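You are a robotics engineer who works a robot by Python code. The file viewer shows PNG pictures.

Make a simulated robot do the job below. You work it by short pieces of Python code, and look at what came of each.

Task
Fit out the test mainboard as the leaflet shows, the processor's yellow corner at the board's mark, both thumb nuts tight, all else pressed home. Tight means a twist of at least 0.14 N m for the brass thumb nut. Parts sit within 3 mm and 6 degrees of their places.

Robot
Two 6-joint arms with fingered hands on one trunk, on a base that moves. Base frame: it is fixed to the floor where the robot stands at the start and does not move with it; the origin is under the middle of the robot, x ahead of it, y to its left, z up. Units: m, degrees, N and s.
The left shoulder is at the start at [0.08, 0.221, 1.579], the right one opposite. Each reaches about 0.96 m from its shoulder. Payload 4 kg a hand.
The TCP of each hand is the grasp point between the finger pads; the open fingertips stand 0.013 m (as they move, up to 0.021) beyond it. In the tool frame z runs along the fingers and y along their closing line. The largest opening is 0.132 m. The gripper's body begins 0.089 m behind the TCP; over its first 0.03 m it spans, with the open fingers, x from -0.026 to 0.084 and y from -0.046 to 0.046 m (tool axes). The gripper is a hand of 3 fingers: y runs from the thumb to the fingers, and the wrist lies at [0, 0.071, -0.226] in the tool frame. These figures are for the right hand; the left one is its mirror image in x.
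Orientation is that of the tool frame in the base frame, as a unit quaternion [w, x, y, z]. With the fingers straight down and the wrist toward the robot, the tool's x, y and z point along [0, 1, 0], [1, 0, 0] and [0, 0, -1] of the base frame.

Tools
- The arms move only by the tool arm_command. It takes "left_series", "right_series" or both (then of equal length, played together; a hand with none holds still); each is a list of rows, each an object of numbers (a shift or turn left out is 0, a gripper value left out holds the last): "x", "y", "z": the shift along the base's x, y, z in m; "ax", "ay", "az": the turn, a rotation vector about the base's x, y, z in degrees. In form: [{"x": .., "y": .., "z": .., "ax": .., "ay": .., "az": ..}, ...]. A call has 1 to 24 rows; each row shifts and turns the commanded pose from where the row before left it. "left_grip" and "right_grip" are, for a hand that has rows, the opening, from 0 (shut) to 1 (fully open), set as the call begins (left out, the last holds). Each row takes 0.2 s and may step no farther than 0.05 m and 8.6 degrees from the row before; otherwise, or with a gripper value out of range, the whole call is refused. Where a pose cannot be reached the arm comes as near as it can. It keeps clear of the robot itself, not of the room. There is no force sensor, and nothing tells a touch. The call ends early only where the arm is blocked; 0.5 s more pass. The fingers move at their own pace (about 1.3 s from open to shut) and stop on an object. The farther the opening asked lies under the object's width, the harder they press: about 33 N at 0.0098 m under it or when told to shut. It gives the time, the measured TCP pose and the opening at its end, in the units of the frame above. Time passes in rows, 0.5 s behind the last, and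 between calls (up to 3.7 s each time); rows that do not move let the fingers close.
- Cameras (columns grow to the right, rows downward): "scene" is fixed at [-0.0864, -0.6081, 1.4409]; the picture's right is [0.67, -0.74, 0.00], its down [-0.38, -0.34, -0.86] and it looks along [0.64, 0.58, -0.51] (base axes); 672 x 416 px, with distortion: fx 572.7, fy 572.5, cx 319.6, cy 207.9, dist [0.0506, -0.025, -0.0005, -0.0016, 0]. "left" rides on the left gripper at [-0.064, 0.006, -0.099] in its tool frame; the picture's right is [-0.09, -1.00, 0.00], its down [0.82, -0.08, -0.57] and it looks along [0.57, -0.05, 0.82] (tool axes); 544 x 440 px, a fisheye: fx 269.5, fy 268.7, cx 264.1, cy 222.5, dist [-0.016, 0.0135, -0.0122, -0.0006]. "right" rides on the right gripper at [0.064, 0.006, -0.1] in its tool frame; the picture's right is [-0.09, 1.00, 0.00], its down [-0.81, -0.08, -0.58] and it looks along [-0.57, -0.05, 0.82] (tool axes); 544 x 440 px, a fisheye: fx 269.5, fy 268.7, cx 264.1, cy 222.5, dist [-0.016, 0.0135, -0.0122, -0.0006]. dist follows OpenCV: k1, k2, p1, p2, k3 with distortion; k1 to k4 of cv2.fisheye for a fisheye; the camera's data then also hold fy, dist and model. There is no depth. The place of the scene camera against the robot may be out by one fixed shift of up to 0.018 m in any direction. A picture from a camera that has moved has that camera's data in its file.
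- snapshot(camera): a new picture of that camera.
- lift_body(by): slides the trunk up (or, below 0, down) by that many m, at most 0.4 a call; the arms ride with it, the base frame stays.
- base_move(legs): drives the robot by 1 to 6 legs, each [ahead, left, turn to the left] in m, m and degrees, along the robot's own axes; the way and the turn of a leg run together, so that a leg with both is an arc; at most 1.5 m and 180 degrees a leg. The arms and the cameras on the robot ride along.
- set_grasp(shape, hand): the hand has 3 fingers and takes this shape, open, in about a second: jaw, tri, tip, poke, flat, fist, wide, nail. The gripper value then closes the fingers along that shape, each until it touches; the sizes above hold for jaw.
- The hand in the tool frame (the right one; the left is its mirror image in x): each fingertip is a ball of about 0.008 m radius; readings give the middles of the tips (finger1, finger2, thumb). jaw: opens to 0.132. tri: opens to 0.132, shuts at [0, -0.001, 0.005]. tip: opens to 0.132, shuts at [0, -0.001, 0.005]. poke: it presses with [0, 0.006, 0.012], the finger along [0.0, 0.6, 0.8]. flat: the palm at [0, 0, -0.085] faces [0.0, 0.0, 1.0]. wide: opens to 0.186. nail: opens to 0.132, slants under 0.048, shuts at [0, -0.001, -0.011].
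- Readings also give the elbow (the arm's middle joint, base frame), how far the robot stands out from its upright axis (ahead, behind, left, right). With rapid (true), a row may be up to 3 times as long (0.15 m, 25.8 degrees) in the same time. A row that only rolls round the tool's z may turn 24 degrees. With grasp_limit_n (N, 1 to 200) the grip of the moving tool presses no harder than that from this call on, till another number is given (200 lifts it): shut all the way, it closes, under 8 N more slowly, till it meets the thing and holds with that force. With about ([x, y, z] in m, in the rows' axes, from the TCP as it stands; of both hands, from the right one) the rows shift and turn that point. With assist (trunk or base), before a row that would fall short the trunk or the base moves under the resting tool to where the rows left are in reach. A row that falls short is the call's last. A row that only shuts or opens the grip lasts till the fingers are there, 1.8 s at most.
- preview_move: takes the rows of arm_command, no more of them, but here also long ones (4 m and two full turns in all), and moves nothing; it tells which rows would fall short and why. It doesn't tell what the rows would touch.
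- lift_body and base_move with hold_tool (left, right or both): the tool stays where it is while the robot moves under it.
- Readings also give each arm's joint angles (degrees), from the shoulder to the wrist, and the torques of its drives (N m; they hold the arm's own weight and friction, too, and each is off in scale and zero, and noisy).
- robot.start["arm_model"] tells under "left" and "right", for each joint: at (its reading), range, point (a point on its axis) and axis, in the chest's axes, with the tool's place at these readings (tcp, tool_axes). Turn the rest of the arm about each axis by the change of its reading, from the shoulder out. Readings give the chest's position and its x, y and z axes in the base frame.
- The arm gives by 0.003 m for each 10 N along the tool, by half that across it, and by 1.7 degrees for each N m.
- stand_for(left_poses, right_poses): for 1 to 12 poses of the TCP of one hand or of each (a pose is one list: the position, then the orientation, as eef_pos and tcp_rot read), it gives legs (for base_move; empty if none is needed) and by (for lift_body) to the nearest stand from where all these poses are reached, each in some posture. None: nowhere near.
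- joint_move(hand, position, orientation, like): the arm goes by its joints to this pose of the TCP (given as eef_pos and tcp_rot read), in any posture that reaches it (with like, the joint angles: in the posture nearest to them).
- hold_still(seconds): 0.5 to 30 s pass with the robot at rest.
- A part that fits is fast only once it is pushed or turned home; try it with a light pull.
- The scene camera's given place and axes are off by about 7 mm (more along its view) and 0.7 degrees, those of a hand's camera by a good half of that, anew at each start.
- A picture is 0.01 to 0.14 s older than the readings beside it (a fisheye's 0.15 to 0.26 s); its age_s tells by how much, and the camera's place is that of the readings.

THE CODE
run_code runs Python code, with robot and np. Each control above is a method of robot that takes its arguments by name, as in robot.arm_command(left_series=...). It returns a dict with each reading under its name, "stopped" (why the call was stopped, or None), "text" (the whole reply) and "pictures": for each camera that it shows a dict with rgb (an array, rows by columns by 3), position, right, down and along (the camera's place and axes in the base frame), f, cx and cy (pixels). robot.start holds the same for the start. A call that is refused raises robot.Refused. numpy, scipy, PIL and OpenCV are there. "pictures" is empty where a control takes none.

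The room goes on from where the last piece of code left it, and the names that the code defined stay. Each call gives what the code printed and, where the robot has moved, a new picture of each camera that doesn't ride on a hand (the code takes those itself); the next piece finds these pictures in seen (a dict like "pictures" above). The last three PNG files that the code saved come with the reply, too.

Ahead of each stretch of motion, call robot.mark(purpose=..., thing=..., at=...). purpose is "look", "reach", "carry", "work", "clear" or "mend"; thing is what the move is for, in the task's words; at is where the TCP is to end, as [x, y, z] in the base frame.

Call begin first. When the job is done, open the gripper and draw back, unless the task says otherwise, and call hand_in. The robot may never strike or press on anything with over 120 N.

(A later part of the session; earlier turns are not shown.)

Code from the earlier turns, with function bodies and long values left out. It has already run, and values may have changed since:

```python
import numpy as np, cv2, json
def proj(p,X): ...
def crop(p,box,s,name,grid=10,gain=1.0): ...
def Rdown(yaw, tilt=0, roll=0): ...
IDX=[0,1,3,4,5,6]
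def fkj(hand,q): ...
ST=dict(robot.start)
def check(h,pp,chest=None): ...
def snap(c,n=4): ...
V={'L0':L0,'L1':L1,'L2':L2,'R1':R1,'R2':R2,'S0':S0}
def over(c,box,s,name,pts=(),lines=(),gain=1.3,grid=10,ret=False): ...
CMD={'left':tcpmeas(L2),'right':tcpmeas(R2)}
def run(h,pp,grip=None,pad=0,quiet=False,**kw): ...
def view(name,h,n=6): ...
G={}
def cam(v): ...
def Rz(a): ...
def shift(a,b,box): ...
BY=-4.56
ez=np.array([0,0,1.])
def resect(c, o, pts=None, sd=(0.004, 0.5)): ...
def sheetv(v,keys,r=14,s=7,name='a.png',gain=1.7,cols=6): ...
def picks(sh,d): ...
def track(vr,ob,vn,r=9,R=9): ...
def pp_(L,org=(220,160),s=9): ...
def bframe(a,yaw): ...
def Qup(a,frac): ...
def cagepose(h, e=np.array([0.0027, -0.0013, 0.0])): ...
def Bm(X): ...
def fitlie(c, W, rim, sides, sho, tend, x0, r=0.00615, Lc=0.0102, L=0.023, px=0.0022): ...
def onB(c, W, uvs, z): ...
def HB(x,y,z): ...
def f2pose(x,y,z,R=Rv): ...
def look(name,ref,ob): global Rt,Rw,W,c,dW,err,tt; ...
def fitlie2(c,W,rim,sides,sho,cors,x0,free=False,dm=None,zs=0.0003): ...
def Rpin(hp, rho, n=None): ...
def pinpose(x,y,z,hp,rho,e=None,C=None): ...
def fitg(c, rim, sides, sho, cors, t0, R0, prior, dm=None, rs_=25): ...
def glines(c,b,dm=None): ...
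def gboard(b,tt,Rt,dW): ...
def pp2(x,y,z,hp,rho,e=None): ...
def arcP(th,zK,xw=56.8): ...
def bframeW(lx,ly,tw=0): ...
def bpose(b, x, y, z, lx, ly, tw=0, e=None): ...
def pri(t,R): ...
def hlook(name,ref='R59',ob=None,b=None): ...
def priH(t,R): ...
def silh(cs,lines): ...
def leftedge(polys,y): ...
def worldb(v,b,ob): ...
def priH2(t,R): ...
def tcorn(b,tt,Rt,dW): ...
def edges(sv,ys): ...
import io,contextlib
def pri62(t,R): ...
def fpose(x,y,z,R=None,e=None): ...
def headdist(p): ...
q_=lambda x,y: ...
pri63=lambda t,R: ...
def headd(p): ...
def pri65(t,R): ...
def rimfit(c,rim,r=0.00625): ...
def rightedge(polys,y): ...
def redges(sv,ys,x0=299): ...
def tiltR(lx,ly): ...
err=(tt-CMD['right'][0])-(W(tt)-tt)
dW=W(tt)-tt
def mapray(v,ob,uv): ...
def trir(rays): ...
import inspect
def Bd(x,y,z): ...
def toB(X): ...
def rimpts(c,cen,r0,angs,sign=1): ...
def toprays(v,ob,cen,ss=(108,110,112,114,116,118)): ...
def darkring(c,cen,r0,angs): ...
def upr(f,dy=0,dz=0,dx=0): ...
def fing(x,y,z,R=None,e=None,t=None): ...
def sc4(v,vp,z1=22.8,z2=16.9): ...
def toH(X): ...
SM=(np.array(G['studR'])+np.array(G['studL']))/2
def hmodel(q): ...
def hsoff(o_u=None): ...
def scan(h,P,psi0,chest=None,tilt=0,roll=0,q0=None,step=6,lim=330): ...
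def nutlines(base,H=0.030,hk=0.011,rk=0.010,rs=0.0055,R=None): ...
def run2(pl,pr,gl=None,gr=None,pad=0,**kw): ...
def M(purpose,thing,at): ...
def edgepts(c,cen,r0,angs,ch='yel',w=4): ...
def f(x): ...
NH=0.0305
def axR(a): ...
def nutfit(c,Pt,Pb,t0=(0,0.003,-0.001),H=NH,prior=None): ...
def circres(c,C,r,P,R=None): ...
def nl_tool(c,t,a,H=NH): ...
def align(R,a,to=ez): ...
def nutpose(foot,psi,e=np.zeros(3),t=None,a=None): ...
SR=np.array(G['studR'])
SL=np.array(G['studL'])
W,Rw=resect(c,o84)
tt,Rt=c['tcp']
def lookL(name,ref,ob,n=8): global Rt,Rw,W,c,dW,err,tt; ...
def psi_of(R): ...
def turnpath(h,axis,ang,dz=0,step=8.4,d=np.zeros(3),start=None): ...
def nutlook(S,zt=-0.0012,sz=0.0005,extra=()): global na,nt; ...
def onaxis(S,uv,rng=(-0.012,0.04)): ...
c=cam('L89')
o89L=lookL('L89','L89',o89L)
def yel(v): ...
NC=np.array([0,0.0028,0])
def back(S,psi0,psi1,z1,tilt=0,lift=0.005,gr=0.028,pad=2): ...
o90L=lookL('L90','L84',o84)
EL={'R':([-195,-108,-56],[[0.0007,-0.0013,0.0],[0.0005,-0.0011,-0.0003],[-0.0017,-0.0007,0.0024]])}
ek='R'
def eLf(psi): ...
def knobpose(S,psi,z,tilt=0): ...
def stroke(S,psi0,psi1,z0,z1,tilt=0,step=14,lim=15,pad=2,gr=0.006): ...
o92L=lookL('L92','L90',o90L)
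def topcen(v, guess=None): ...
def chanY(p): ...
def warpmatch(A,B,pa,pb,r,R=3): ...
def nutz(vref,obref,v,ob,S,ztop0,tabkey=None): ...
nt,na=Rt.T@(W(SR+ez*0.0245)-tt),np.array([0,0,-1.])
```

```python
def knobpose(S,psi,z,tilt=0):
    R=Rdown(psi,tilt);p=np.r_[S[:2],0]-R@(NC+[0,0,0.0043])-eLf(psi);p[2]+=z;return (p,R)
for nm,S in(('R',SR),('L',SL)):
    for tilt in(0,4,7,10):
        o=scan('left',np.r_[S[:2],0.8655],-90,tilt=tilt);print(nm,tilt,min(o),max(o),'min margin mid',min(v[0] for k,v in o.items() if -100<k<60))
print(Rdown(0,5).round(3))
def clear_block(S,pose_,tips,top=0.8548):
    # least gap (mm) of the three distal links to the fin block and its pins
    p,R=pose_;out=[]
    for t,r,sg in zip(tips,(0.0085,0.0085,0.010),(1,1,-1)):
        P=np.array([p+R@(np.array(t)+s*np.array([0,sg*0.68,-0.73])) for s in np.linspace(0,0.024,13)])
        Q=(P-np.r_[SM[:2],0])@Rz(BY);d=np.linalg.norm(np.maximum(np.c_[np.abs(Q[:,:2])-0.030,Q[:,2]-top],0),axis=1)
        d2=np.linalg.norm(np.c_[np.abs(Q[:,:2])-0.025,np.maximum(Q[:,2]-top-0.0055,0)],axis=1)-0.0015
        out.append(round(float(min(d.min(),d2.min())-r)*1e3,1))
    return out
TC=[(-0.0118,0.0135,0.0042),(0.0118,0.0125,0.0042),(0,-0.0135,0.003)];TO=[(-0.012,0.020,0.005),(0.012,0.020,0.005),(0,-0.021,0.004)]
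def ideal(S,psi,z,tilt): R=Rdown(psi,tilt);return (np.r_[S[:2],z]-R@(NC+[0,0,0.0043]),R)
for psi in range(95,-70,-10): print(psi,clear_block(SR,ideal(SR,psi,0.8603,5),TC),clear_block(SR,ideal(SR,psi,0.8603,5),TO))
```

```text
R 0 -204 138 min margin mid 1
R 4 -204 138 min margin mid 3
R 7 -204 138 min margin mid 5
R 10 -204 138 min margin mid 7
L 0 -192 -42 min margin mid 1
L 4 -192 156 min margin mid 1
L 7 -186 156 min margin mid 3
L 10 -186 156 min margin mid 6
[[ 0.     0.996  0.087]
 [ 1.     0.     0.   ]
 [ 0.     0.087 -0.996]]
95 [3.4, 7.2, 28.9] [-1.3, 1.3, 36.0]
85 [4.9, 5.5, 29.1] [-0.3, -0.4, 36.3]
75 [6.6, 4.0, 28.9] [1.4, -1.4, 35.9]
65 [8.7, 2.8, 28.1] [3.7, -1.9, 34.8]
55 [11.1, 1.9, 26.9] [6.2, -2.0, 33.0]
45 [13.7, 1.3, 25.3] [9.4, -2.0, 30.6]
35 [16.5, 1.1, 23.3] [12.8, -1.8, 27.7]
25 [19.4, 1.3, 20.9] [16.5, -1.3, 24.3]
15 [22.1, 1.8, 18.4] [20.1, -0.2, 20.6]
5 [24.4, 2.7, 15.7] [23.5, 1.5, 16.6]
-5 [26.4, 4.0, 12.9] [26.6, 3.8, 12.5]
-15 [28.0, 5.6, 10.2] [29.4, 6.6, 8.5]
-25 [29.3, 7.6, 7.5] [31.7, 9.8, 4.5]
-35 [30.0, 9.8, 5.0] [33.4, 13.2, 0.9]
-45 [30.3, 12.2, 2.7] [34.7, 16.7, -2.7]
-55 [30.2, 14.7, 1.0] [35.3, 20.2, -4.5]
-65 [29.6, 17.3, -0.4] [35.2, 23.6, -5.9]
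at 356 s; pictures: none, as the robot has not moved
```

```python
EL={'R':([-195,-108,-56,85],[[0.0007,-0.0013,-0.0005],[0.0005,-0.0011,-0.0003],[-0.0003,-0.0006,0.0005],[0,0,0.0]])}
def runx(h,pp,**kw):
    try: return run(h,pp,**kw)
    except robot.Refused as e:
        print('refused',str(e)[:200]);return None
def back(S,psi0,psi1,z1,tilt=0,zt=0.8675,gr=0.024,pad=2,wait=1):
    p,R=CMD['left'];n=int(np.ceil(abs(psi1-psi0)/22))
    k=knobpose(S,psi0,zt,tilt)
    pp=[(p,R)]+[((p+k[0])/2,R)]*wait+[k]+[knobpose(S,psi0+(psi1-psi0)*i/n,zt,tilt) for i in range(1,n+1)]+[knobpose(S,psi1,z1,tilt)]
    ms,q=check('left',pp);assert min(ms)>=0,ms
    r=runx('left',pp,grip=gr,pad=pad)
    if r is None: r=run('left',pp,grip=gr,pad=pad,rapid=True)
back(SR,-56,85,0.8615,tilt=5,gr=0.0235,wait=0)
view('L93','left',8);c=cam('L93')
s93=sheetv('L93',['r1n','r2n','r1f','r2f','cA','cB','sNR','sFR','sNL','sFL','cD','cE','wNR','wFR','wFL','wNL','pp'],name='a.png')
crop(c,(205,150,305,245),10,'b.png',gain=1.6)
```

```text
left t358.8 at [0.5021 0.0145 0.8635] err mm [-0.8 -1.  -2. ] deg [ 0.04 -0.14  0.29] w 0.0245 q [-27.3, -4.0, 0.0, 81.6, 34.9, -66.8, 101.6] tau [1.5, 8.33, 0.66, 6.61, 0.28, -0.01, -0.12] stopped None
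at 359 s; pictures: scene, a.png, b.png
```

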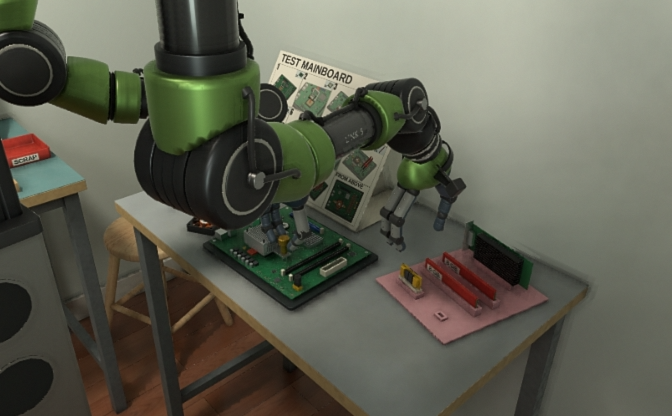

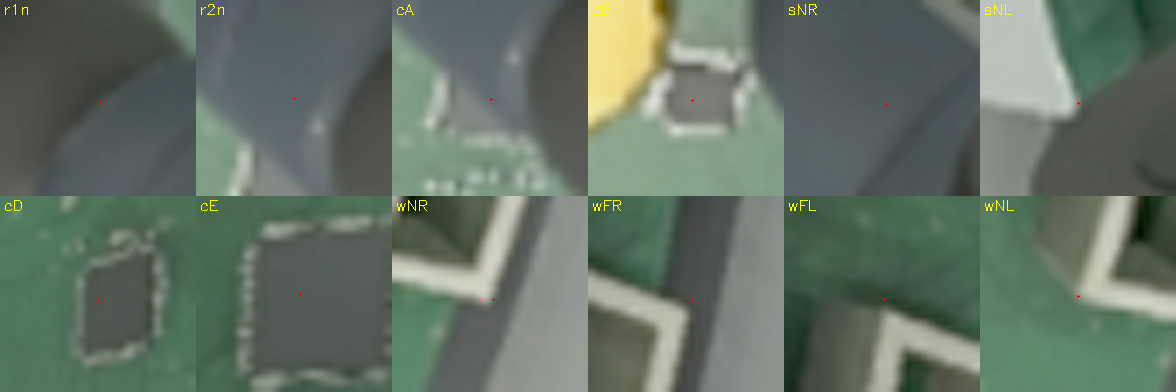

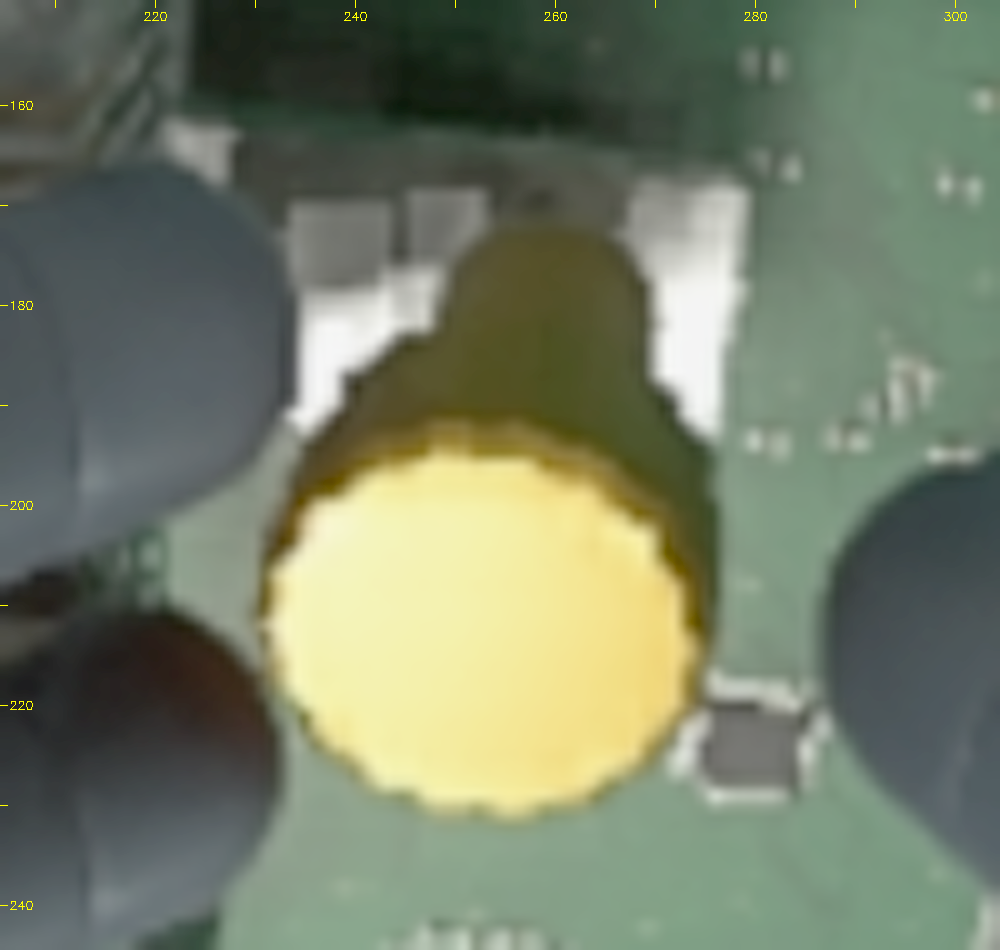

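```python
o93L=picks(s93,dict(cB=(699,96),cD=(119,303),cE=(326,302),wNR=(488,303),wFR=(686,314),wFL=(884,312),wNL=(1079,302)))
o93L=lookL('L93','L93',o93L)
print('top',onaxis(SR,pp_([(487,620)],(205,150),10)[0]),'foot',onaxis(SR,pp_([(545,322)],(205,150),10)[0]))
print('knob in tool',(Rt.T@(W(SR+ez*0.02)-tt)*1e3).round(1),'tips z',[round((tt+Rt@np.array(t)-dW)[2],4) for t in ST['left_fingertips']])
```

```text
L93 n 7 max res 0.5 err [-0.62 -0.36  0.61] tips [[-0.0122, 0.0206, 0.0055], [0.0117, 0.0206, 0.0059], [-0.0001, -0.0199, 0.0039]]
top (np.float64(24.6), array([0.2, 0.1])) foot (np.float64(-5.6), array([-0.5, -0.1]))
knob in tool [-0.6  3.1  5.8] tips z [np.float64(0.8626), np.float64(0.8621), np.float64(0.8605)]
at 359 s; pictures: none, as the robot has not moved
```

```python
EL['R'][1][3]=[-0.0006,-0.0004,0.0006]
def stroke(S,psi0,psi1,z0,z1,tilt=0,step=14,lim=15,pad=1,gr=0.006,wait=4):
    n=int(np.ceil(abs(psi1-psi0)/step));k0=knobpose(S,psi0,z0,tilt)
    pp=[CMD['left']]+[k0]*wait+[knobpose(S,psi0+(psi1-psi0)*i/n,z0+(z1-z0)*i/n,tilt) for i in range(1,n+1)]
    ms,q=check('left',pp);assert min(ms)>=0,ms
    return run('left',pp,grip=gr,pad=pad,grasp_limit_n=lim)
stroke(SR,85,-36,0.8607,0.8604,tilt=5,pad=2)
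o94L=lookL('L94','L90',o90L)
print('tips z',[round((tt+Rt@np.array(t)-dW)[2],4) for t in ST['left_fingertips']])
crop(c,(205,150,305,245),10,'a.png',gain=1.6)
```

```text
left t362.1 at [0.501  0.0202 0.8633] err mm [ 0.  -0.9 -0.6] deg [-0.37  0.18  0.29] w 0.0134 q [-34.0, 7.3, 0.0, 68.5, -0.6, -110.6, -1.8] tau [0.39, 11.82, 0.54, 6.28, 0.34, -0.48, -0.34] stopped None
L94 n 4 max res 0.2 err [-0.93 -0.66 -0.65] tips [[-0.0121, 0.0129, 0.0036], [0.0122, 0.0128, 0.005], [-0.0003, -0.0139, 0.0027]]
tips z [np.float64(0.8609), np.float64(0.8593), np.float64(0.8594)]
at 362 s; pictures: scene, a.png
```

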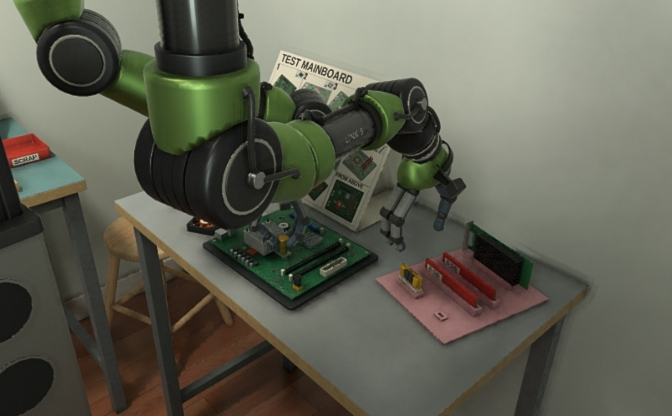

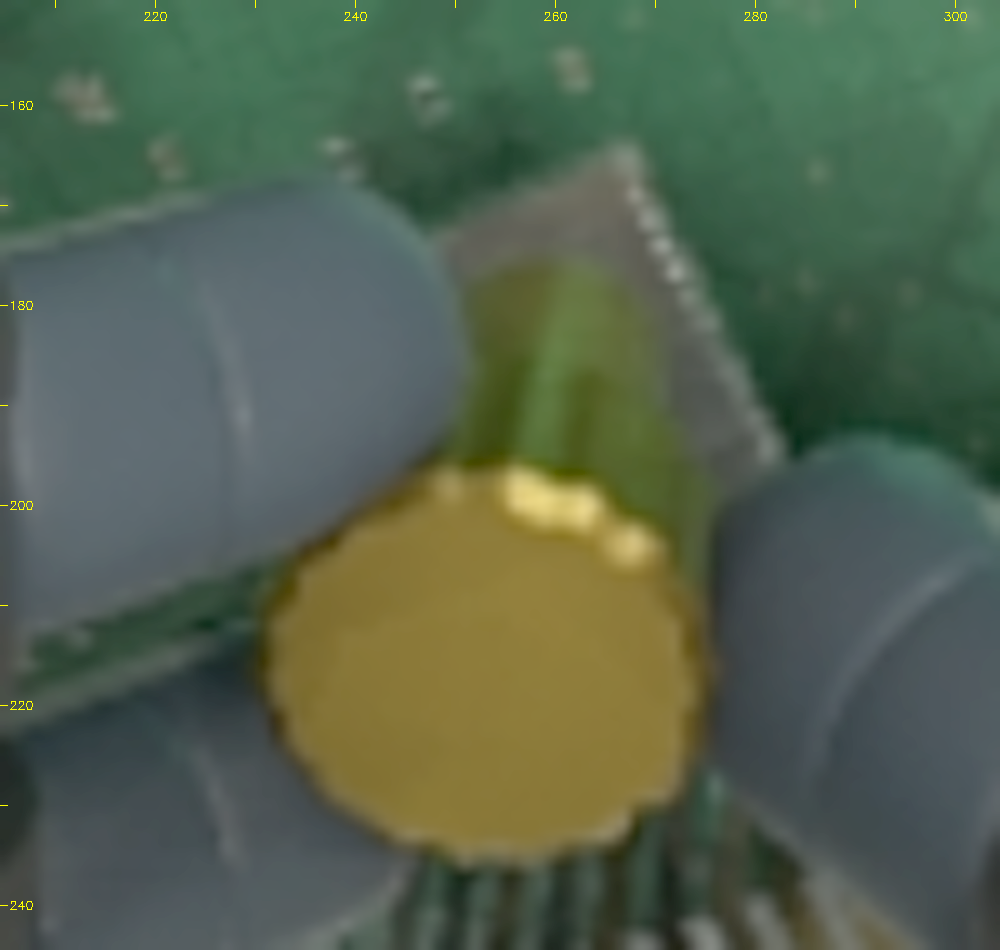

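```python
EL['R'][1][2]=[-0.0007,-0.0006,-0.0003]
back(SR,-36,85,0.8610,tilt=5,gr=0.0235,wait=1)
o95L=lookL('L95','L93',o93L)
print(nutz('L93',o93L,'L95',o95L,SR,0.0246))
print('tips z',[round((tt+Rt@np.array(t)-dW)[2],4) for t in ST['left_fingertips']])
crop(c,(205,150,305,245),10,'a.png',gain=1.6)
```

```text
left t364.5 at [0.5033 0.015  0.8646] err mm [-0.2 -0.9  0.2] deg [ 0.16 -0.14  0.17] w 0.0225 q [-27.1, -3.7, 0.0, 81.4, 34.8, -67.0, 101.4] tau [0.9, 7.41, 0.64, 6.46, 0.3, 0.23, -0.22] stopped None
L95 n 6 max res 0.5 err [-0.36 -0.28  1.48] tips [[-0.0118, 0.0188, 0.0059], [0.0124, 0.0189, 0.0054], [-0.0003, -0.0195, 0.0041]]
[(-0.28, [-0.14, -0.04], 0.997), (0.14, [0.05, 0.01], 0.989), ('tab', [-2.0, -2.95], 0.924)]
tips z [np.float64(0.8618), np.float64(0.8622), np.float64(0.8601)]
at 364 s; pictures: scene, a.png
```

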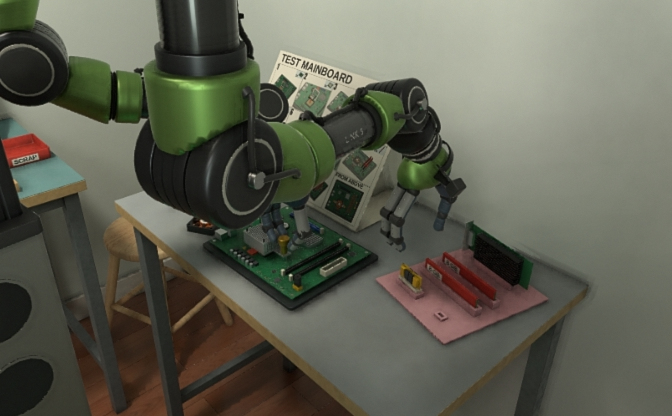

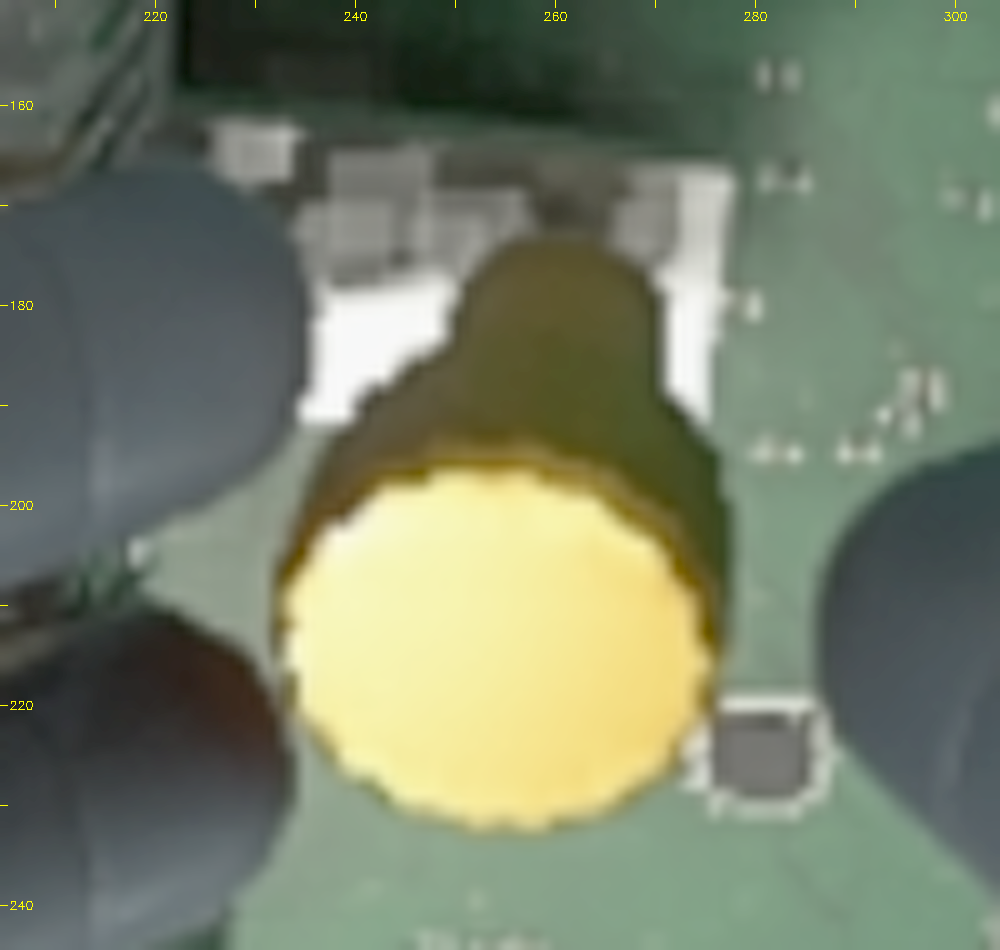

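```python
EL['R'][1][3]=[-0.0004,-0.0003,0.0008]
nv=96
def cyc(S,psi0,psi1,z,ref,oref,ztop,tilt=5):
    global nv
    stroke(S,psi0,psi1,z,z-0.0002,tilt=tilt,pad=0)
    print('   tips',ST['left_fingertips'])
    back(S,psi1,psi0,z,tilt=tilt,gr=0.0235,wait=1)
    with contextlib.redirect_stdout(io.StringIO()): o=lookL('L%d'%nv,ref,oref)
    print('  L%d'%nv,nutz(ref,oref,'L%d'%nv,o,S,ztop),'err',(err*1e3).round(1),'tips z',[float(round((tt+Rt@np.array(t)-dW)[2],4)) for t in ST['left_fingertips']]);nv+=1
    return o
for i in range(2): o_=cyc(SR,85,-38,0.8608,'L95',o95L,0.0244)
crop(c,(205,150,305,245),10,'a.png',gain=1.6)
```

```text
left t368.3 at [0.4992 0.0196 0.8633] err mm [-2.1 -1.6 -1.5] deg [-0.09  0.23  0.15] w 0.012 q [-34.4, 7.2, 0.0, 68.7, -1.9, -110.9, -3.5] tau [1.54, 13.52, 0.16, 7.49, -0.78, -0.39, 0.15] stopped None
   tips [[-0.0126, 0.0134, 0.0051], [0.0124, 0.0136, 0.0052], [-0.0006, -0.013, 0.003]]
left t370.7 at [0.5028 0.0162 0.8645] err mm [-0.5  0.4  0.5] deg [ 0.04 -0.14  0.29] w 0.0235 q [-27.1, -3.8, 0.0, 81.5, 34.9, -66.8, 101.5] tau [1.03, 7.94, 0.74, 6.66, 0.3, 0.18, -0.23] stopped None
  L96 [(-0.32, [0.07, 0.03], 0.999), (-0.36, [0.06, 0.02], 0.997), ('tab', [0.04, -0.36], 0.988)] err [ 0.1 -0.7  1.5] tips z [0.8621, 0.8621, 0.8591]
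left t374.3 at [0.4996 0.0205 0.8641] err mm [-1.7 -0.7 -0.7] deg [-0.14  0.34  0.24] w 0.0116 q [-34.4, 7.3, 0.0, 68.6, -1.9, -110.9, -3.7] tau [0.51, 13.92, 0.02, 7.86, -0.22, 0.06, -0.21] stopped None
   tips [[-0.0126, 0.0133, 0.0048], [0.0118, 0.0132, 0.0052], [0.0004, -0.0122, 0.003]]
left t376.7 at [0.5034 0.0155 0.8647] err mm [ 0.1 -0.3  0.7] deg [ 0.15 -0.24 -0.06] w 0.0225 q [-27.1, -3.8, 0.0, 81.4, 35.0, -67.0, 101.2] tau [0.91, 8.05, 0.63, 6.14, 0.33, 0.15, -0.22] stopped None
  L97 [(-0.38, [-0.09, -0.02], 0.997), (-0.58, [-0.06, -0.02], 0.991), ('tab', [0.0, -0.18], 0.98)] err [-0.9 -0.7  1.1] tips z [0.8621, 0.8619, 0.8589]
at 377 s; pictures: scene, a.png
```

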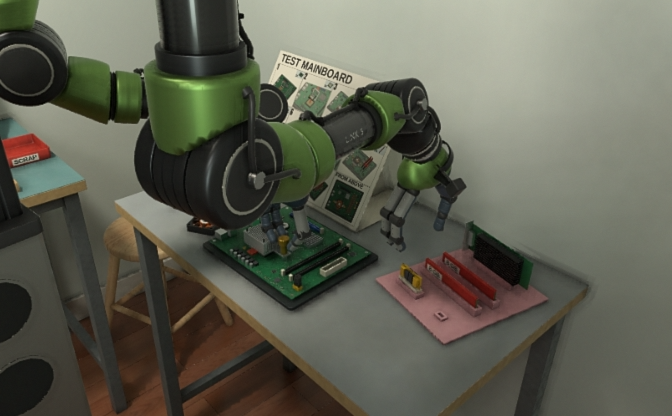

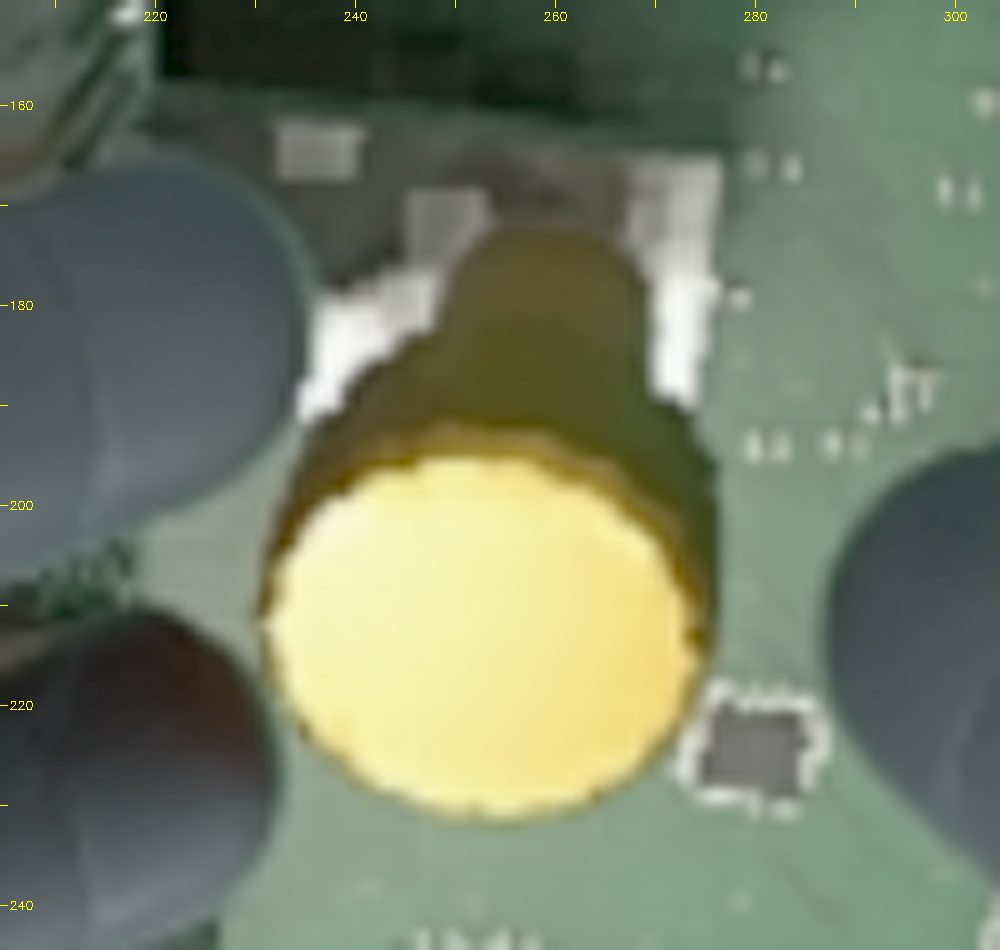

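```python
def cyc(S,psi0,psi1,z,ref,oref,ztop,tilt=5):
    global nv
    stroke(S,psi0,psi1,z,z-0.0002,tilt=tilt,pad=0,step=17.6)
    print('   tips',ST['left_fingertips'])
    back(S,psi1,psi0,z,tilt=tilt,gr=0.0235,wait=1)
    with contextlib.redirect_stdout(io.StringIO()): o=lookL('L%d'%nv,ref,oref,n=14)
    print('  L%d'%nv,nutz(ref,oref,'L%d'%nv,o,S,ztop),'err',(err*1e3).round(1),'tips z',[float(round((tt+Rt@np.array(t)-dW)[2],4)) for t in ST['left_fingertips']]);nv+=1
    return o
for i in range(3): o_=cyc(SR,85,-38,0.8606,'L95',o95L,0.0244)
crop(c,(205,150,305,245),10,'a.png',gain=1.6)
```

```text
left t380.2 at [0.5005 0.0205 0.8632] err mm [-0.8 -0.7 -1.4] deg [-0.3   0.39  0.13] w 0.0125 q [-34.2, 7.3, 0.0, 68.5, -1.9, -110.6, -3.9] tau [0.93, 13.07, 0.31, 6.87, -0.29, -0.5, -0.11] stopped None
   tips [[-0.0123, 0.0139, 0.0046], [0.0123, 0.0132, 0.0045], [0.0006, -0.0132, 0.0035]]
left t382.6 at [0.5025 0.0147 0.8633] err mm [-0.8 -1.1 -0.5] deg [-0.07 -0.04  0.64] w 0.0239 q [-27.0, -3.7, 0.0, 81.1, 35.1, -66.6, 101.4] tau [1.02, 7.81, 0.51, 6.65, 0.12, 0.23, -0.25] stopped None
  L98 [(-0.68, [-0.21, -0.05], 0.998), (-0.96, [-0.07, -0.01], 0.994), ('tab', [0.53, 0.19], 0.969)] err [-0.6 -0.2  0.5] tips z [0.8607, 0.8614, 0.8587]
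left t386.2 at [0.5017 0.0199 0.8633] err mm [ 0.4 -1.3 -1.3] deg [-0.36 -0.02  0.4 ] w 0.0117 q [-34.3, 7.1, 0.0, 68.7, -1.7, -110.5, -3.3] tau [1.52, 11.93, 0.39, 5.88, -0.15, -1.15, -0.24] stopped None
   tips [[-0.0115, 0.0134, 0.0049], [0.0113, 0.0131, 0.0052], [0.0, -0.013, 0.0029]]
left t388.6 at [0.5031 0.0145 0.8644] err mm [-0.2 -1.3  0.6] deg [ 0.16 -0.16  0.52] w 0.0223 q [-27.0, -3.7, 0.0, 81.2, 35.0, -66.8, 101.5] tau [0.64, 7.05, 0.22, 6.87, 0.1, 0.13, -0.28] stopped None
  L99 [(-0.78, [-0.28, -0.05], 0.998), (-0.88, [-0.13, -0.02], 0.994), ('tab', [0.51, -0.32], 0.966)] err [-0.6  0.2  0.7] tips z [0.8617, 0.8619, 0.8594]
left t392.0 at [0.5006 0.0211 0.8641] err mm [-0.7 -0.1 -0.5] deg [-0.31 -0.12  0.4 ] w 0.0111 q [-34.3, 7.0, 0.0, 68.9, -1.9, -110.4, -3.6] tau [0.43, 11.43, 0.93, 6.55, -0.14, -1.22, -0.26] stopped None
   tips [[-0.0126, 0.0133, 0.0058], [0.0122, 0.013, 0.0048], [0.0, -0.0137, 0.0031]]
left t394.4 at [0.5012 0.0159 0.8638] err mm [-2.1  0.1 -0. ] deg [-0.08 -0.24  0.17] w 0.0245 q [-27.1, -3.9, 0.0, 81.3, 35.2, -66.7, 101.0] tau [1.76, 7.81, 0.47, 6.4, 0.13, 0.19, -0.23] stopped None
  L100 [(-0.88, [0.16, 0.03], 0.994), (-1.52, [-0.18, -0.03], 0.987), ('tab', [0.79, -1.02], 0.938)] err [-1.9 -0.2  0.9] tips z [0.8614, 0.8617, 0.8591]
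at 394 s; pictures: scene, a.png
```

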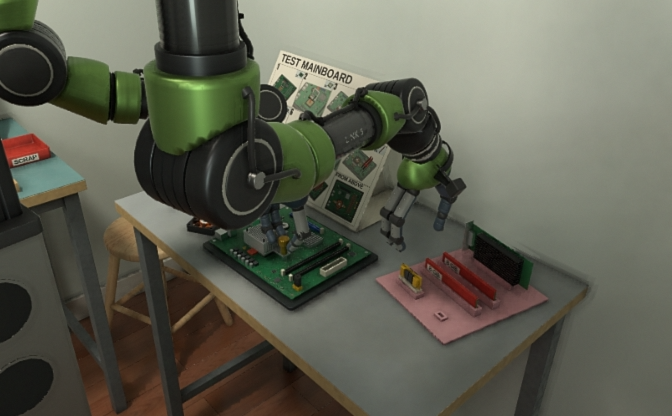

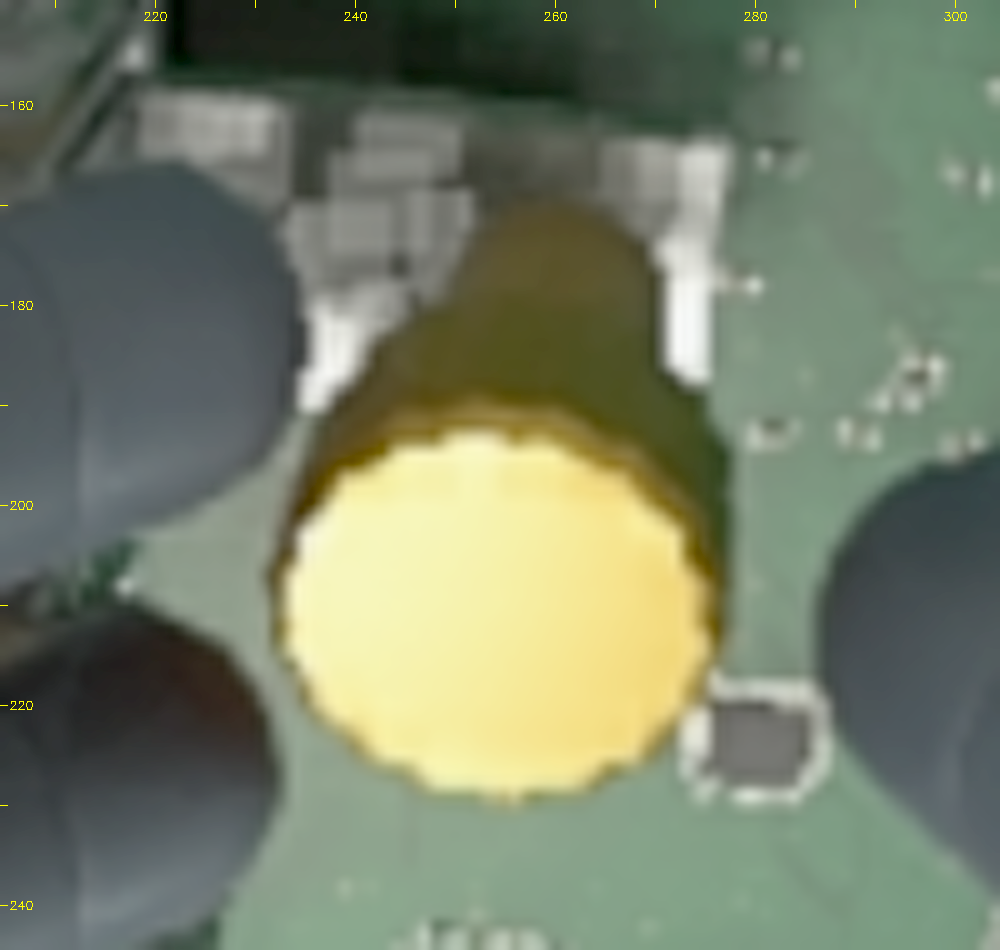

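```python
def knurl(v,oref,ref,S,ztop,ns=range(16,33),angs=None,r0=0.0097):
    c_=cam(v)
    with contextlib.redirect_stdout(io.StringIO()): o=track(ref,oref,v);W_,_=resect(c_,o)
    g=c_['rgb'].astype(np.float32)[...,0];th=np.radians(np.arange(0,360,1.5) if angs is None else angs)
    C=W_(S+ez*ztop);rs=np.linspace(r0-0.0012,r0+0.0008,9)
    X=np.array([[C+r*np.array([np.cos(t),np.sin(t),0]) for t in th] for r in rs]).reshape(-1,3);P=proj(c_,X).astype(np.float32)
    val=cv2.remap(g,P[:,0].reshape(len(rs),-1),P[:,1].reshape(len(rs),-1),cv2.INTER_CUBIC).mean(0)
    from scipy.ndimage import gaussian_filter1d
    val=val-gaussian_filter1d(val,8,mode='wrap' if angs is None else 'nearest')
    F={n:(val*np.exp(-1j*n*th)).mean() for n in ns};return F
for v in('L93','L95','L96','L97','L98','L99','L100'):
    F=knurl(v,o95L,'L95',SR,0.0242);n=max(F,key=lambda k:abs(F[k]))
    print(v,n,'%.2f'%abs(F[n]),{k:(round(abs(F[k]),1),round(np.degrees(-np.angle(F[k]))/k,1)) for k in(22,23,24,25)})
```

```text
L93 16 2.74 {22: (np.float64(0.6), np.float64(6.1)), 23: (np.float64(0.2), np.float64(-4.6)), 24: (np.float64(0.4), np.float64(3.5)), 25: (np.float64(0.2), np.float64(-3.9))}
L95 17 2.94 {22: (np.float64(0.6), np.float64(5.1)), 23: (np.float64(0.2), np.float64(5.6)), 24: (np.float64(0.3), np.float64(-2.6)), 25: (np.float64(0.1), np.float64(-1.7))}
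L96 17 4.29 {22: (np.float64(0.1), np.float64(-0.2)), 23: (np.float64(0.5), np.float64(6.4)), 24: (np.float64(0.4), np.float64(-2.2)), 25: (np.float64(0.6), np.float64(-3.1))}
L97 17 2.64 {22: (np.float64(0.6), np.float64(-2.1)), 23: (np.float64(0.5), np.float64(-2.0)), 24: (np.float64(0.4), np.float64(1.2)), 25: (np.float64(0.6), np.float64(2.5))}
L98 17 4.24 {22: (np.float64(0.9), np.float64(-2.6)), 23: (np.float64(0.3), np.float64(4.1)), 24: (np.float64(0.5), np.float64(0.4)), 25: (np.float64(0.2), np.float64(3.7))}
L99 17 4.15 {22: (np.float64(1.0), np.float64(-6.1)), 23: (np.float64(1.3), np.float64(5.4)), 24: (np.float64(0.2), np.float64(4.1)), 25: (np.float64(1.3), np.float64(-3.6))}
L100 18 4.91 {22: (np.float64(0.4), np.float64(-7.2)), 23: (np.float64(1.0), np.float64(3.4)), 24: (np.float64(1.2), np.float64(-2.1)), 25: (np.float64(0.7), np.float64(-6.0))}
at 394 s; pictures: none, as the robot has not moved
```

```python
def knurl2(v,oref,ref,S,ztop,ns=(16,17,18,19,20),sec=(-100,100),ch=None):
    c_=cam(v)
    with contextlib.redirect_stdout(io.StringIO()): o=track(ref,oref,v);W_,_=resect(c_,o)
    im=c_['rgb'].astype(np.float32);g=im[...,0] if ch is None else ch(im)
    C=W_(S+ez*ztop);d=C-c_['position'];a0=np.degrees(np.arctan2(d[1],d[0]));th=np.radians(a0+np.arange(sec[0],sec[1],1.5))
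    rs=np.linspace(0.0080,0.0115,71)
    X=np.array([[C+r*np.array([np.cos(t),np.sin(t),0]) for t in th] for r in rs]).reshape(-1,3);P=proj(c_,X).astype(np.float32)
    val=cv2.remap(g,P[:,0].reshape(len(rs),-1),P[:,1].reshape(len(rs),-1),cv2.INTER_CUBIC)
    hi,lo=val[:6].mean(0),val[-6:].mean(0);r=rs[0]+(((val-lo)/(hi-lo+1e-6)).clip(0,1)).mean(0)*(rs[-1]-rs[0])
    w=(np.abs(hi-lo)>25)*1.0;out={}
    for n in ns:
        A=np.c_[np.ones_like(th),np.cos(th),np.sin(th),np.cos(2*th),np.sin(2*th),np.cos(3*th),np.sin(3*th),np.cos(n*th),np.sin(n*th)]
        x=np.linalg.lstsq(A*w[:,None],r*w,rcond=None)[0];out[n]=(float(round(np.hypot(x[-2],x[-1])*1e3,3)),float(round(np.degrees(np.arctan2(x[-1],x[-2]))/n%(360/n),1)))
    return out
for v in('L93','L95','L96','L97','L98','L99','L100'): print(v,knurl2(v,o95L,'L95',SR,0.0242))
```

```text
L93 {16: (0.039, 17.5), 17: (0.065, 12.0), 18: (0.052, 3.9), 19: (0.11, 17.7), 20: (0.149, 8.4)}
L95 {16: (0.045, 18.0), 17: (0.137, 11.8), 18: (0.112, 1.5), 19: (0.072, 1.4), 20: (0.189, 10.1)}
L96 {16: (0.021, 9.7), 17: (0.105, 11.3), 18: (0.022, 1.1), 19: (0.111, 18.3), 20: (0.101, 8.3)}
L97 {16: (0.019, 22.4), 17: (0.065, 10.7), 18: (0.042, 4.6), 19: (0.104, 15.3), 20: (0.069, 5.8)}
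L98 {16: (0.021, 11.0), 17: (0.029, 0.8), 18: (0.069, 8.5), 19: (0.088, 14.7), 20: (0.086, 2.4)}
L99 {16: (0.038, 2.9), 17: (0.079, 10.0), 18: (0.047, 2.3), 19: (0.123, 13.8), 20: (0.114, 4.2)}
L100 {16: (0.094, 16.9), 17: (0.099, 9.9), 18: (0.164, 2.4), 19: (0.178, 12.8), 20: (0.105, 4.3)}
at 394 s; pictures: none, as the robot has not moved
```

```python
EL['R'][1][3]=[-0.0008,-0.0001,0.0007];EL['R'][1][2]=[-0.0007,-0.0006,-0.0006]
for i in range(3): o_=cyc(SR,85,-38,0.8602,'L95',o95L,0.0244)
crop(c,(205,150,305,245),10,'a.png',gain=1.6)
```

```text
left t397.7 at [0.5003 0.0211 0.8621] err mm [-1.1 -0.1 -2.4] deg [-0.35  0.24  0.24] w 0.0125 q [-34.2, 7.3, 0.0, 68.3, -1.8, -110.3, -3.7] tau [0.87, 12.82, 0.46, 6.55, -0.33, -0.29, -0.04] stopped None
   tips [[-0.0122, 0.0138, 0.0037], [0.0119, 0.0128, 0.0052], [0.0001, -0.0132, 0.0028]]
left t400.0 at [0.5027 0.0151 0.8636] err mm [-1.  -0.5  0.1] deg [ 0.04 -0.14  0.17] w 0.0223 q [-27.1, -3.7, 0.0, 81.1, 35.0, -66.8, 101.3] tau [0.79, 7.45, 0.23, 6.71, 0.26, 0.24, -0.25] stopped None
  L101 [(-1.42, [-0.11, -0.02], 0.997), (-1.4, [0.11, 0.02], 0.993), ('tab', [0.3, -0.51], 0.954)] err [-0.6 -0.5  1.4] tips z [0.8613, 0.8602, 0.8592]
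left t403.7 at [0.5016 0.0207 0.8629] err mm [ 0.2 -0.5 -1.6] deg [-0.35 -0.02  0.25] w 0.0129 q [-34.2, 7.3, 0.0, 68.2, -1.8, -110.3, -3.6] tau [2.06, 12.12, 0.67, 6.1, -0.59, -0.55, -0.04] stopped None
   tips [[-0.0117, 0.0124, 0.0047], [0.0119, 0.0118, 0.0051], [0.0002, -0.0124, 0.0033]]
left t405.9 at [0.5023 0.0142 0.8632] err mm [-1.4 -1.4 -0.3] deg [ 0.04 -0.25  0.28] w 0.0215 q [-27.2, -3.7, 0.0, 80.9, 35.1, -66.4, 101.2] tau [0.67, 7.95, 0.41, 6.48, 0.12, 0.15, -0.25] stopped None
  L102 [(-1.46, [0.05, 0.02], 0.996), (-1.6, [0.13, 0.03], 0.992), ('tab', [0.27, -1.08], 0.959)] err [-0.7 -0.6  0.8] tips z [0.8596, 0.8621, 0.8584]
left t409.4 at [0.5002 0.0198 0.8618] err mm [-1.2 -1.4 -2.7] deg [-0.29  0.38 -0.02] w 0.0124 q [-34.2, 7.6, 0.0, 67.7, -2.0, -110.4, -3.9] tau [2.03, 13.1, 0.33, 6.99, -0.77, -0.55, 0.02] stopped None
   tips [[-0.012, 0.0115, 0.0047], [0.012, 0.0122, 0.0046], [0.0002, -0.0135, 0.0034]]
left t411.9 at [0.5034 0.0152 0.8622] err mm [-0.3 -0.4 -1.3] deg [ 0.15 -0.26  0.28] w 0.0232 q [-27.2, -3.7, 0.0, 80.9, 35.0, -66.4, 101.2] tau [1.87, 7.94, 0.31, 6.13, 0.11, 0.11, -0.2] stopped None
  L103 [(-1.74, [0.18, 0.05], 0.996), (-1.96, [0.09, 0.01], 0.987), ('tab', [0.48, -0.48], 0.954)] err [-0.7 -0.6 -0.7] tips z [0.8608, 0.8596, 0.8574]
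at 412 s; pictures: scene, a.png
```

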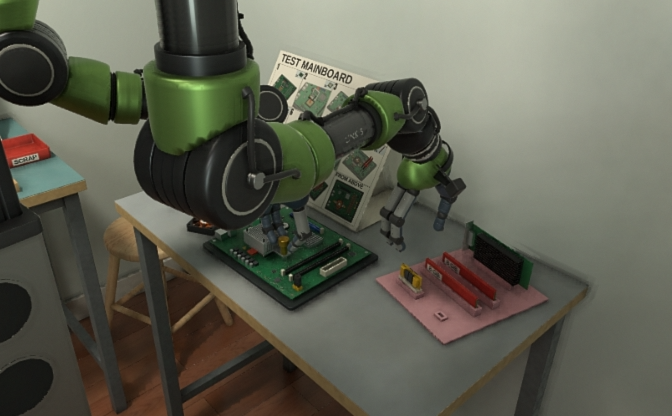

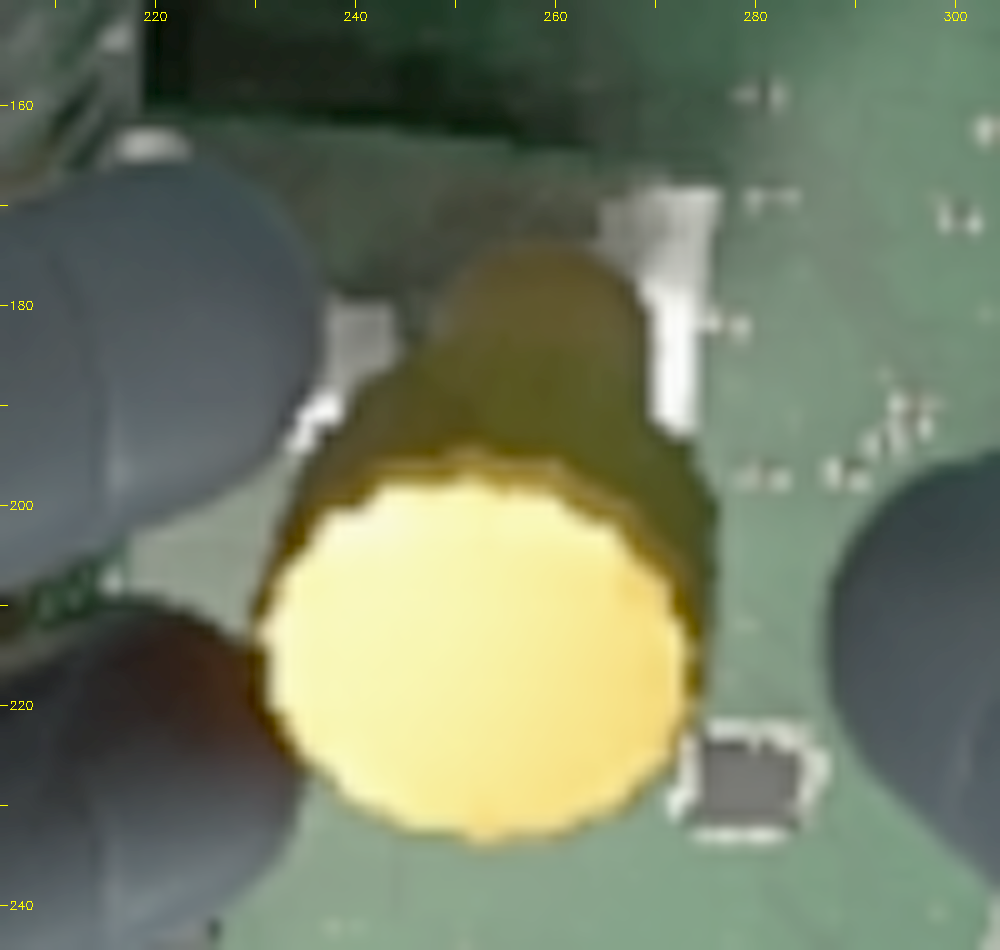

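```python
for i in range(2): o_=cyc(SR,85,-38,0.8603,'L95',o95L,0.0244)
crop(c,(205,150,305,245),10,'a.png',gain=1.6)
```

```text
left t416.0 at [0.4998 0.0202 0.8622] err mm [-1.6 -1.  -2.4] deg [-0.25  0.29  0.4 ] w 0.0141 q [-34.3, 7.5, 0.0, 67.9, -1.7, -110.5, -3.5] tau [2.18, 12.91, 0.53, 7.68, -0.43, -0.93, -0.15] stopped None
   tips [[-0.0116, 0.0114, 0.0036], [0.0121, 0.0128, 0.004], [0.001, -0.0127, 0.0021]]
left t418.9 at [0.5024 0.016  0.8631] err mm [-1.3  0.4 -0.5] deg [ 0.27 -0.26  0.17] w 0.0253 q [-27.2, -3.7, 0.0, 81.1, 35.0, -66.7, 101.2] tau [1.5, 8.53, 0.37, 6.84, 0.29, 0.22, -0.24] stopped None
  L104 [(-2.0, [0.22, 0.04], 0.996), (-2.12, [0.28, 0.07], 0.989), ('tab', [0.96, -0.12], 0.922)] err [-0.7 -1.1  0.6] tips z [0.8614, 0.861, 0.8591]
left t422.3 at [0.4997 0.0228 0.8621] err mm [-1.7  1.6 -2.5] deg [-0.36  0.25  0.5 ] w 0.0129 q [-34.0, 7.2, 0.0, 68.4, -1.8, -110.4, -3.7] tau [-1.2, 12.57, 0.4, 6.58, 0.71, -0.37, -0.72] stopped None
   tips [[-0.0118, 0.0158, 0.0054], [0.0121, 0.0094, 0.004], [-0.0001, -0.0127, 0.0032]]
left t424.8 at [0.5026 0.0152 0.8623] err mm [-1.1 -0.4 -1.3] deg [ 0.16 -0.14  0.17] w 0.0237 q [-27.1, -3.7, 0.0, 81.0, 35.1, -66.6, 101.2] tau [1.07, 7.26, 0.25, 5.66, 0.03, 0.12, -0.15] stopped None
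  L105 [(-2.16, [-0.44, -0.09], 0.997), (-1.92, [0.01, 0.01], 0.992), ('tab', [0.39, -1.18], 0.968)] err [-0.  -0.2  0.2] tips z [0.8614, 0.8608, 0.8588]
at 425 s; pictures: scene, a.png
```

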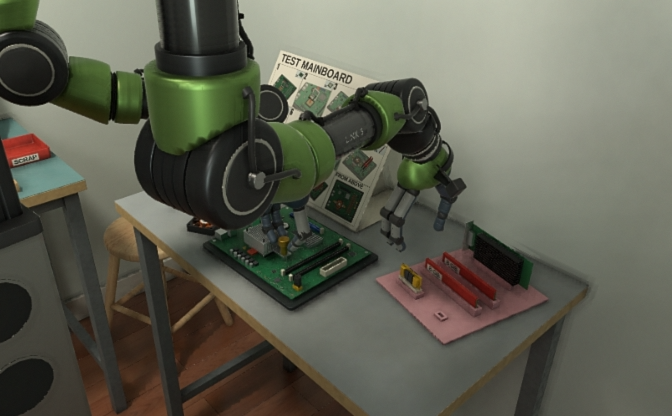

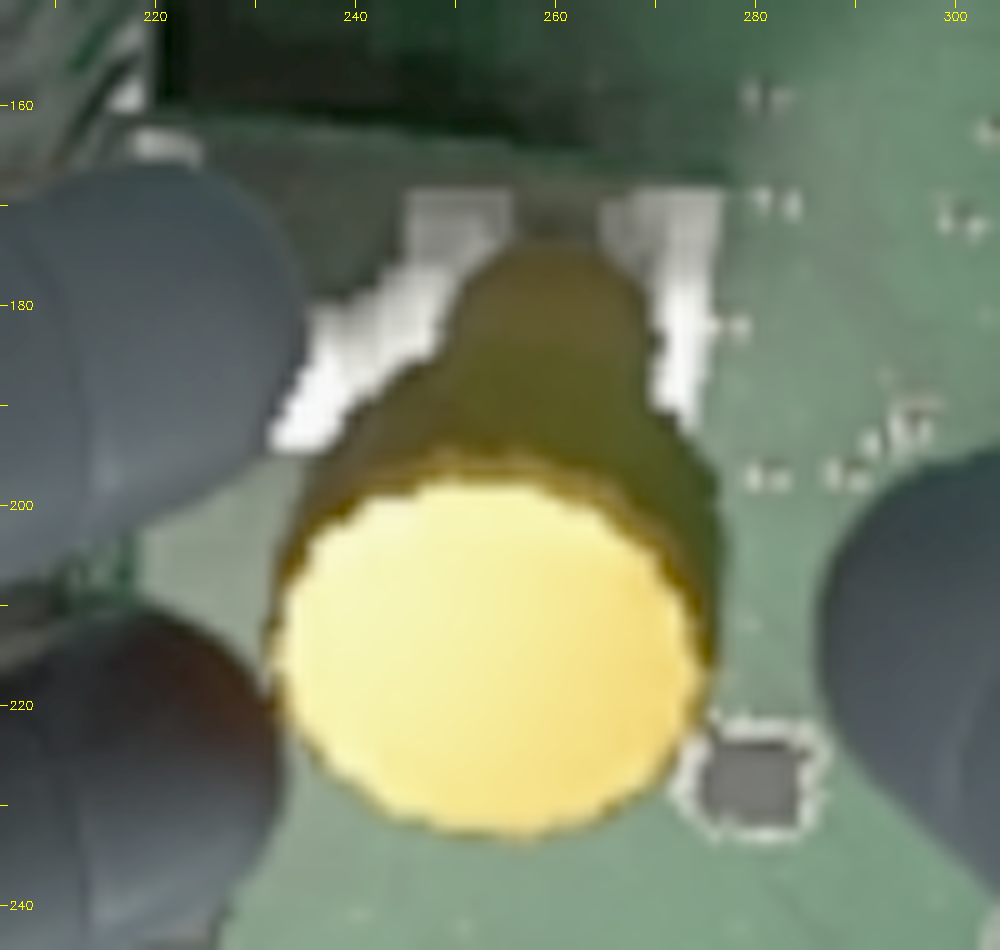

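```python
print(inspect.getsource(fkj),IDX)
TB=np.array([[1.54,13.52,0.16,7.49,-0.78,-0.39,0.15],[0.51,13.92,0.02,7.86,-0.22,0.06,-0.21],[0.93,13.07,0.31,6.87,-0.29,-0.5,-0.11],[1.52,11.93,0.39,5.88,-0.15,-1.15,-0.24],[0.43,11.43,0.93,6.55,-0.14,-1.22,-0.26],[0.87,12.82,0.46,6.55,-0.33,-0.29,-0.04],[2.06,12.12,0.67,6.1,-0.59,-0.55,-0.04],[2.03,13.1,0.33,6.99,-0.77,-0.55,0.02],[2.18,12.91,0.53,7.68,-0.43,-0.93,-0.15]])
def wrench(h,q,dtau):
    p_,R_,J,_=fkj(h,np.array(q,float));return np.linalg.solve(J.T,np.array(dtau)[IDX])
q_=[-34.0,7.2,0.0,68.4,-1.8,-110.4,-3.7]
for t in list(TB)+[[-1.2,12.57,0.4,6.58,0.71,-0.37,-0.72]]: print(wrench('left',q_,np.array(t)-TB.mean(0)).round(2))
```

```text
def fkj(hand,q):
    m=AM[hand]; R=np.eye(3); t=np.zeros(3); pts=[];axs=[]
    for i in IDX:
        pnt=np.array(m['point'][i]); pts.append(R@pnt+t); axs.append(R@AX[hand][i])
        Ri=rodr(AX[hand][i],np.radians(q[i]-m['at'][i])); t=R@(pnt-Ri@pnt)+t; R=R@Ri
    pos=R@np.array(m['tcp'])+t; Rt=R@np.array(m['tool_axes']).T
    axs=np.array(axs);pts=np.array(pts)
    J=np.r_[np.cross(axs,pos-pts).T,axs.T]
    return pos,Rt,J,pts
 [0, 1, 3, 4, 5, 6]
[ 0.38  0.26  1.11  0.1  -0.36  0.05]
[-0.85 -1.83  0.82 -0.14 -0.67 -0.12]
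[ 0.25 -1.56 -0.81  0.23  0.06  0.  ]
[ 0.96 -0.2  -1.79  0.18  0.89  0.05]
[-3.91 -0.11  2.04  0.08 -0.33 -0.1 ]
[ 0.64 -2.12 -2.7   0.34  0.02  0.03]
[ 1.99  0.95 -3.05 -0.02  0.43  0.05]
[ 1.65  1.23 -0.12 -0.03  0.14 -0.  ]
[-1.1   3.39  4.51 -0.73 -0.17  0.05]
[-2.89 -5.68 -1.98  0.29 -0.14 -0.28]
at 425 s; pictures: none, as the robot has not moved
```

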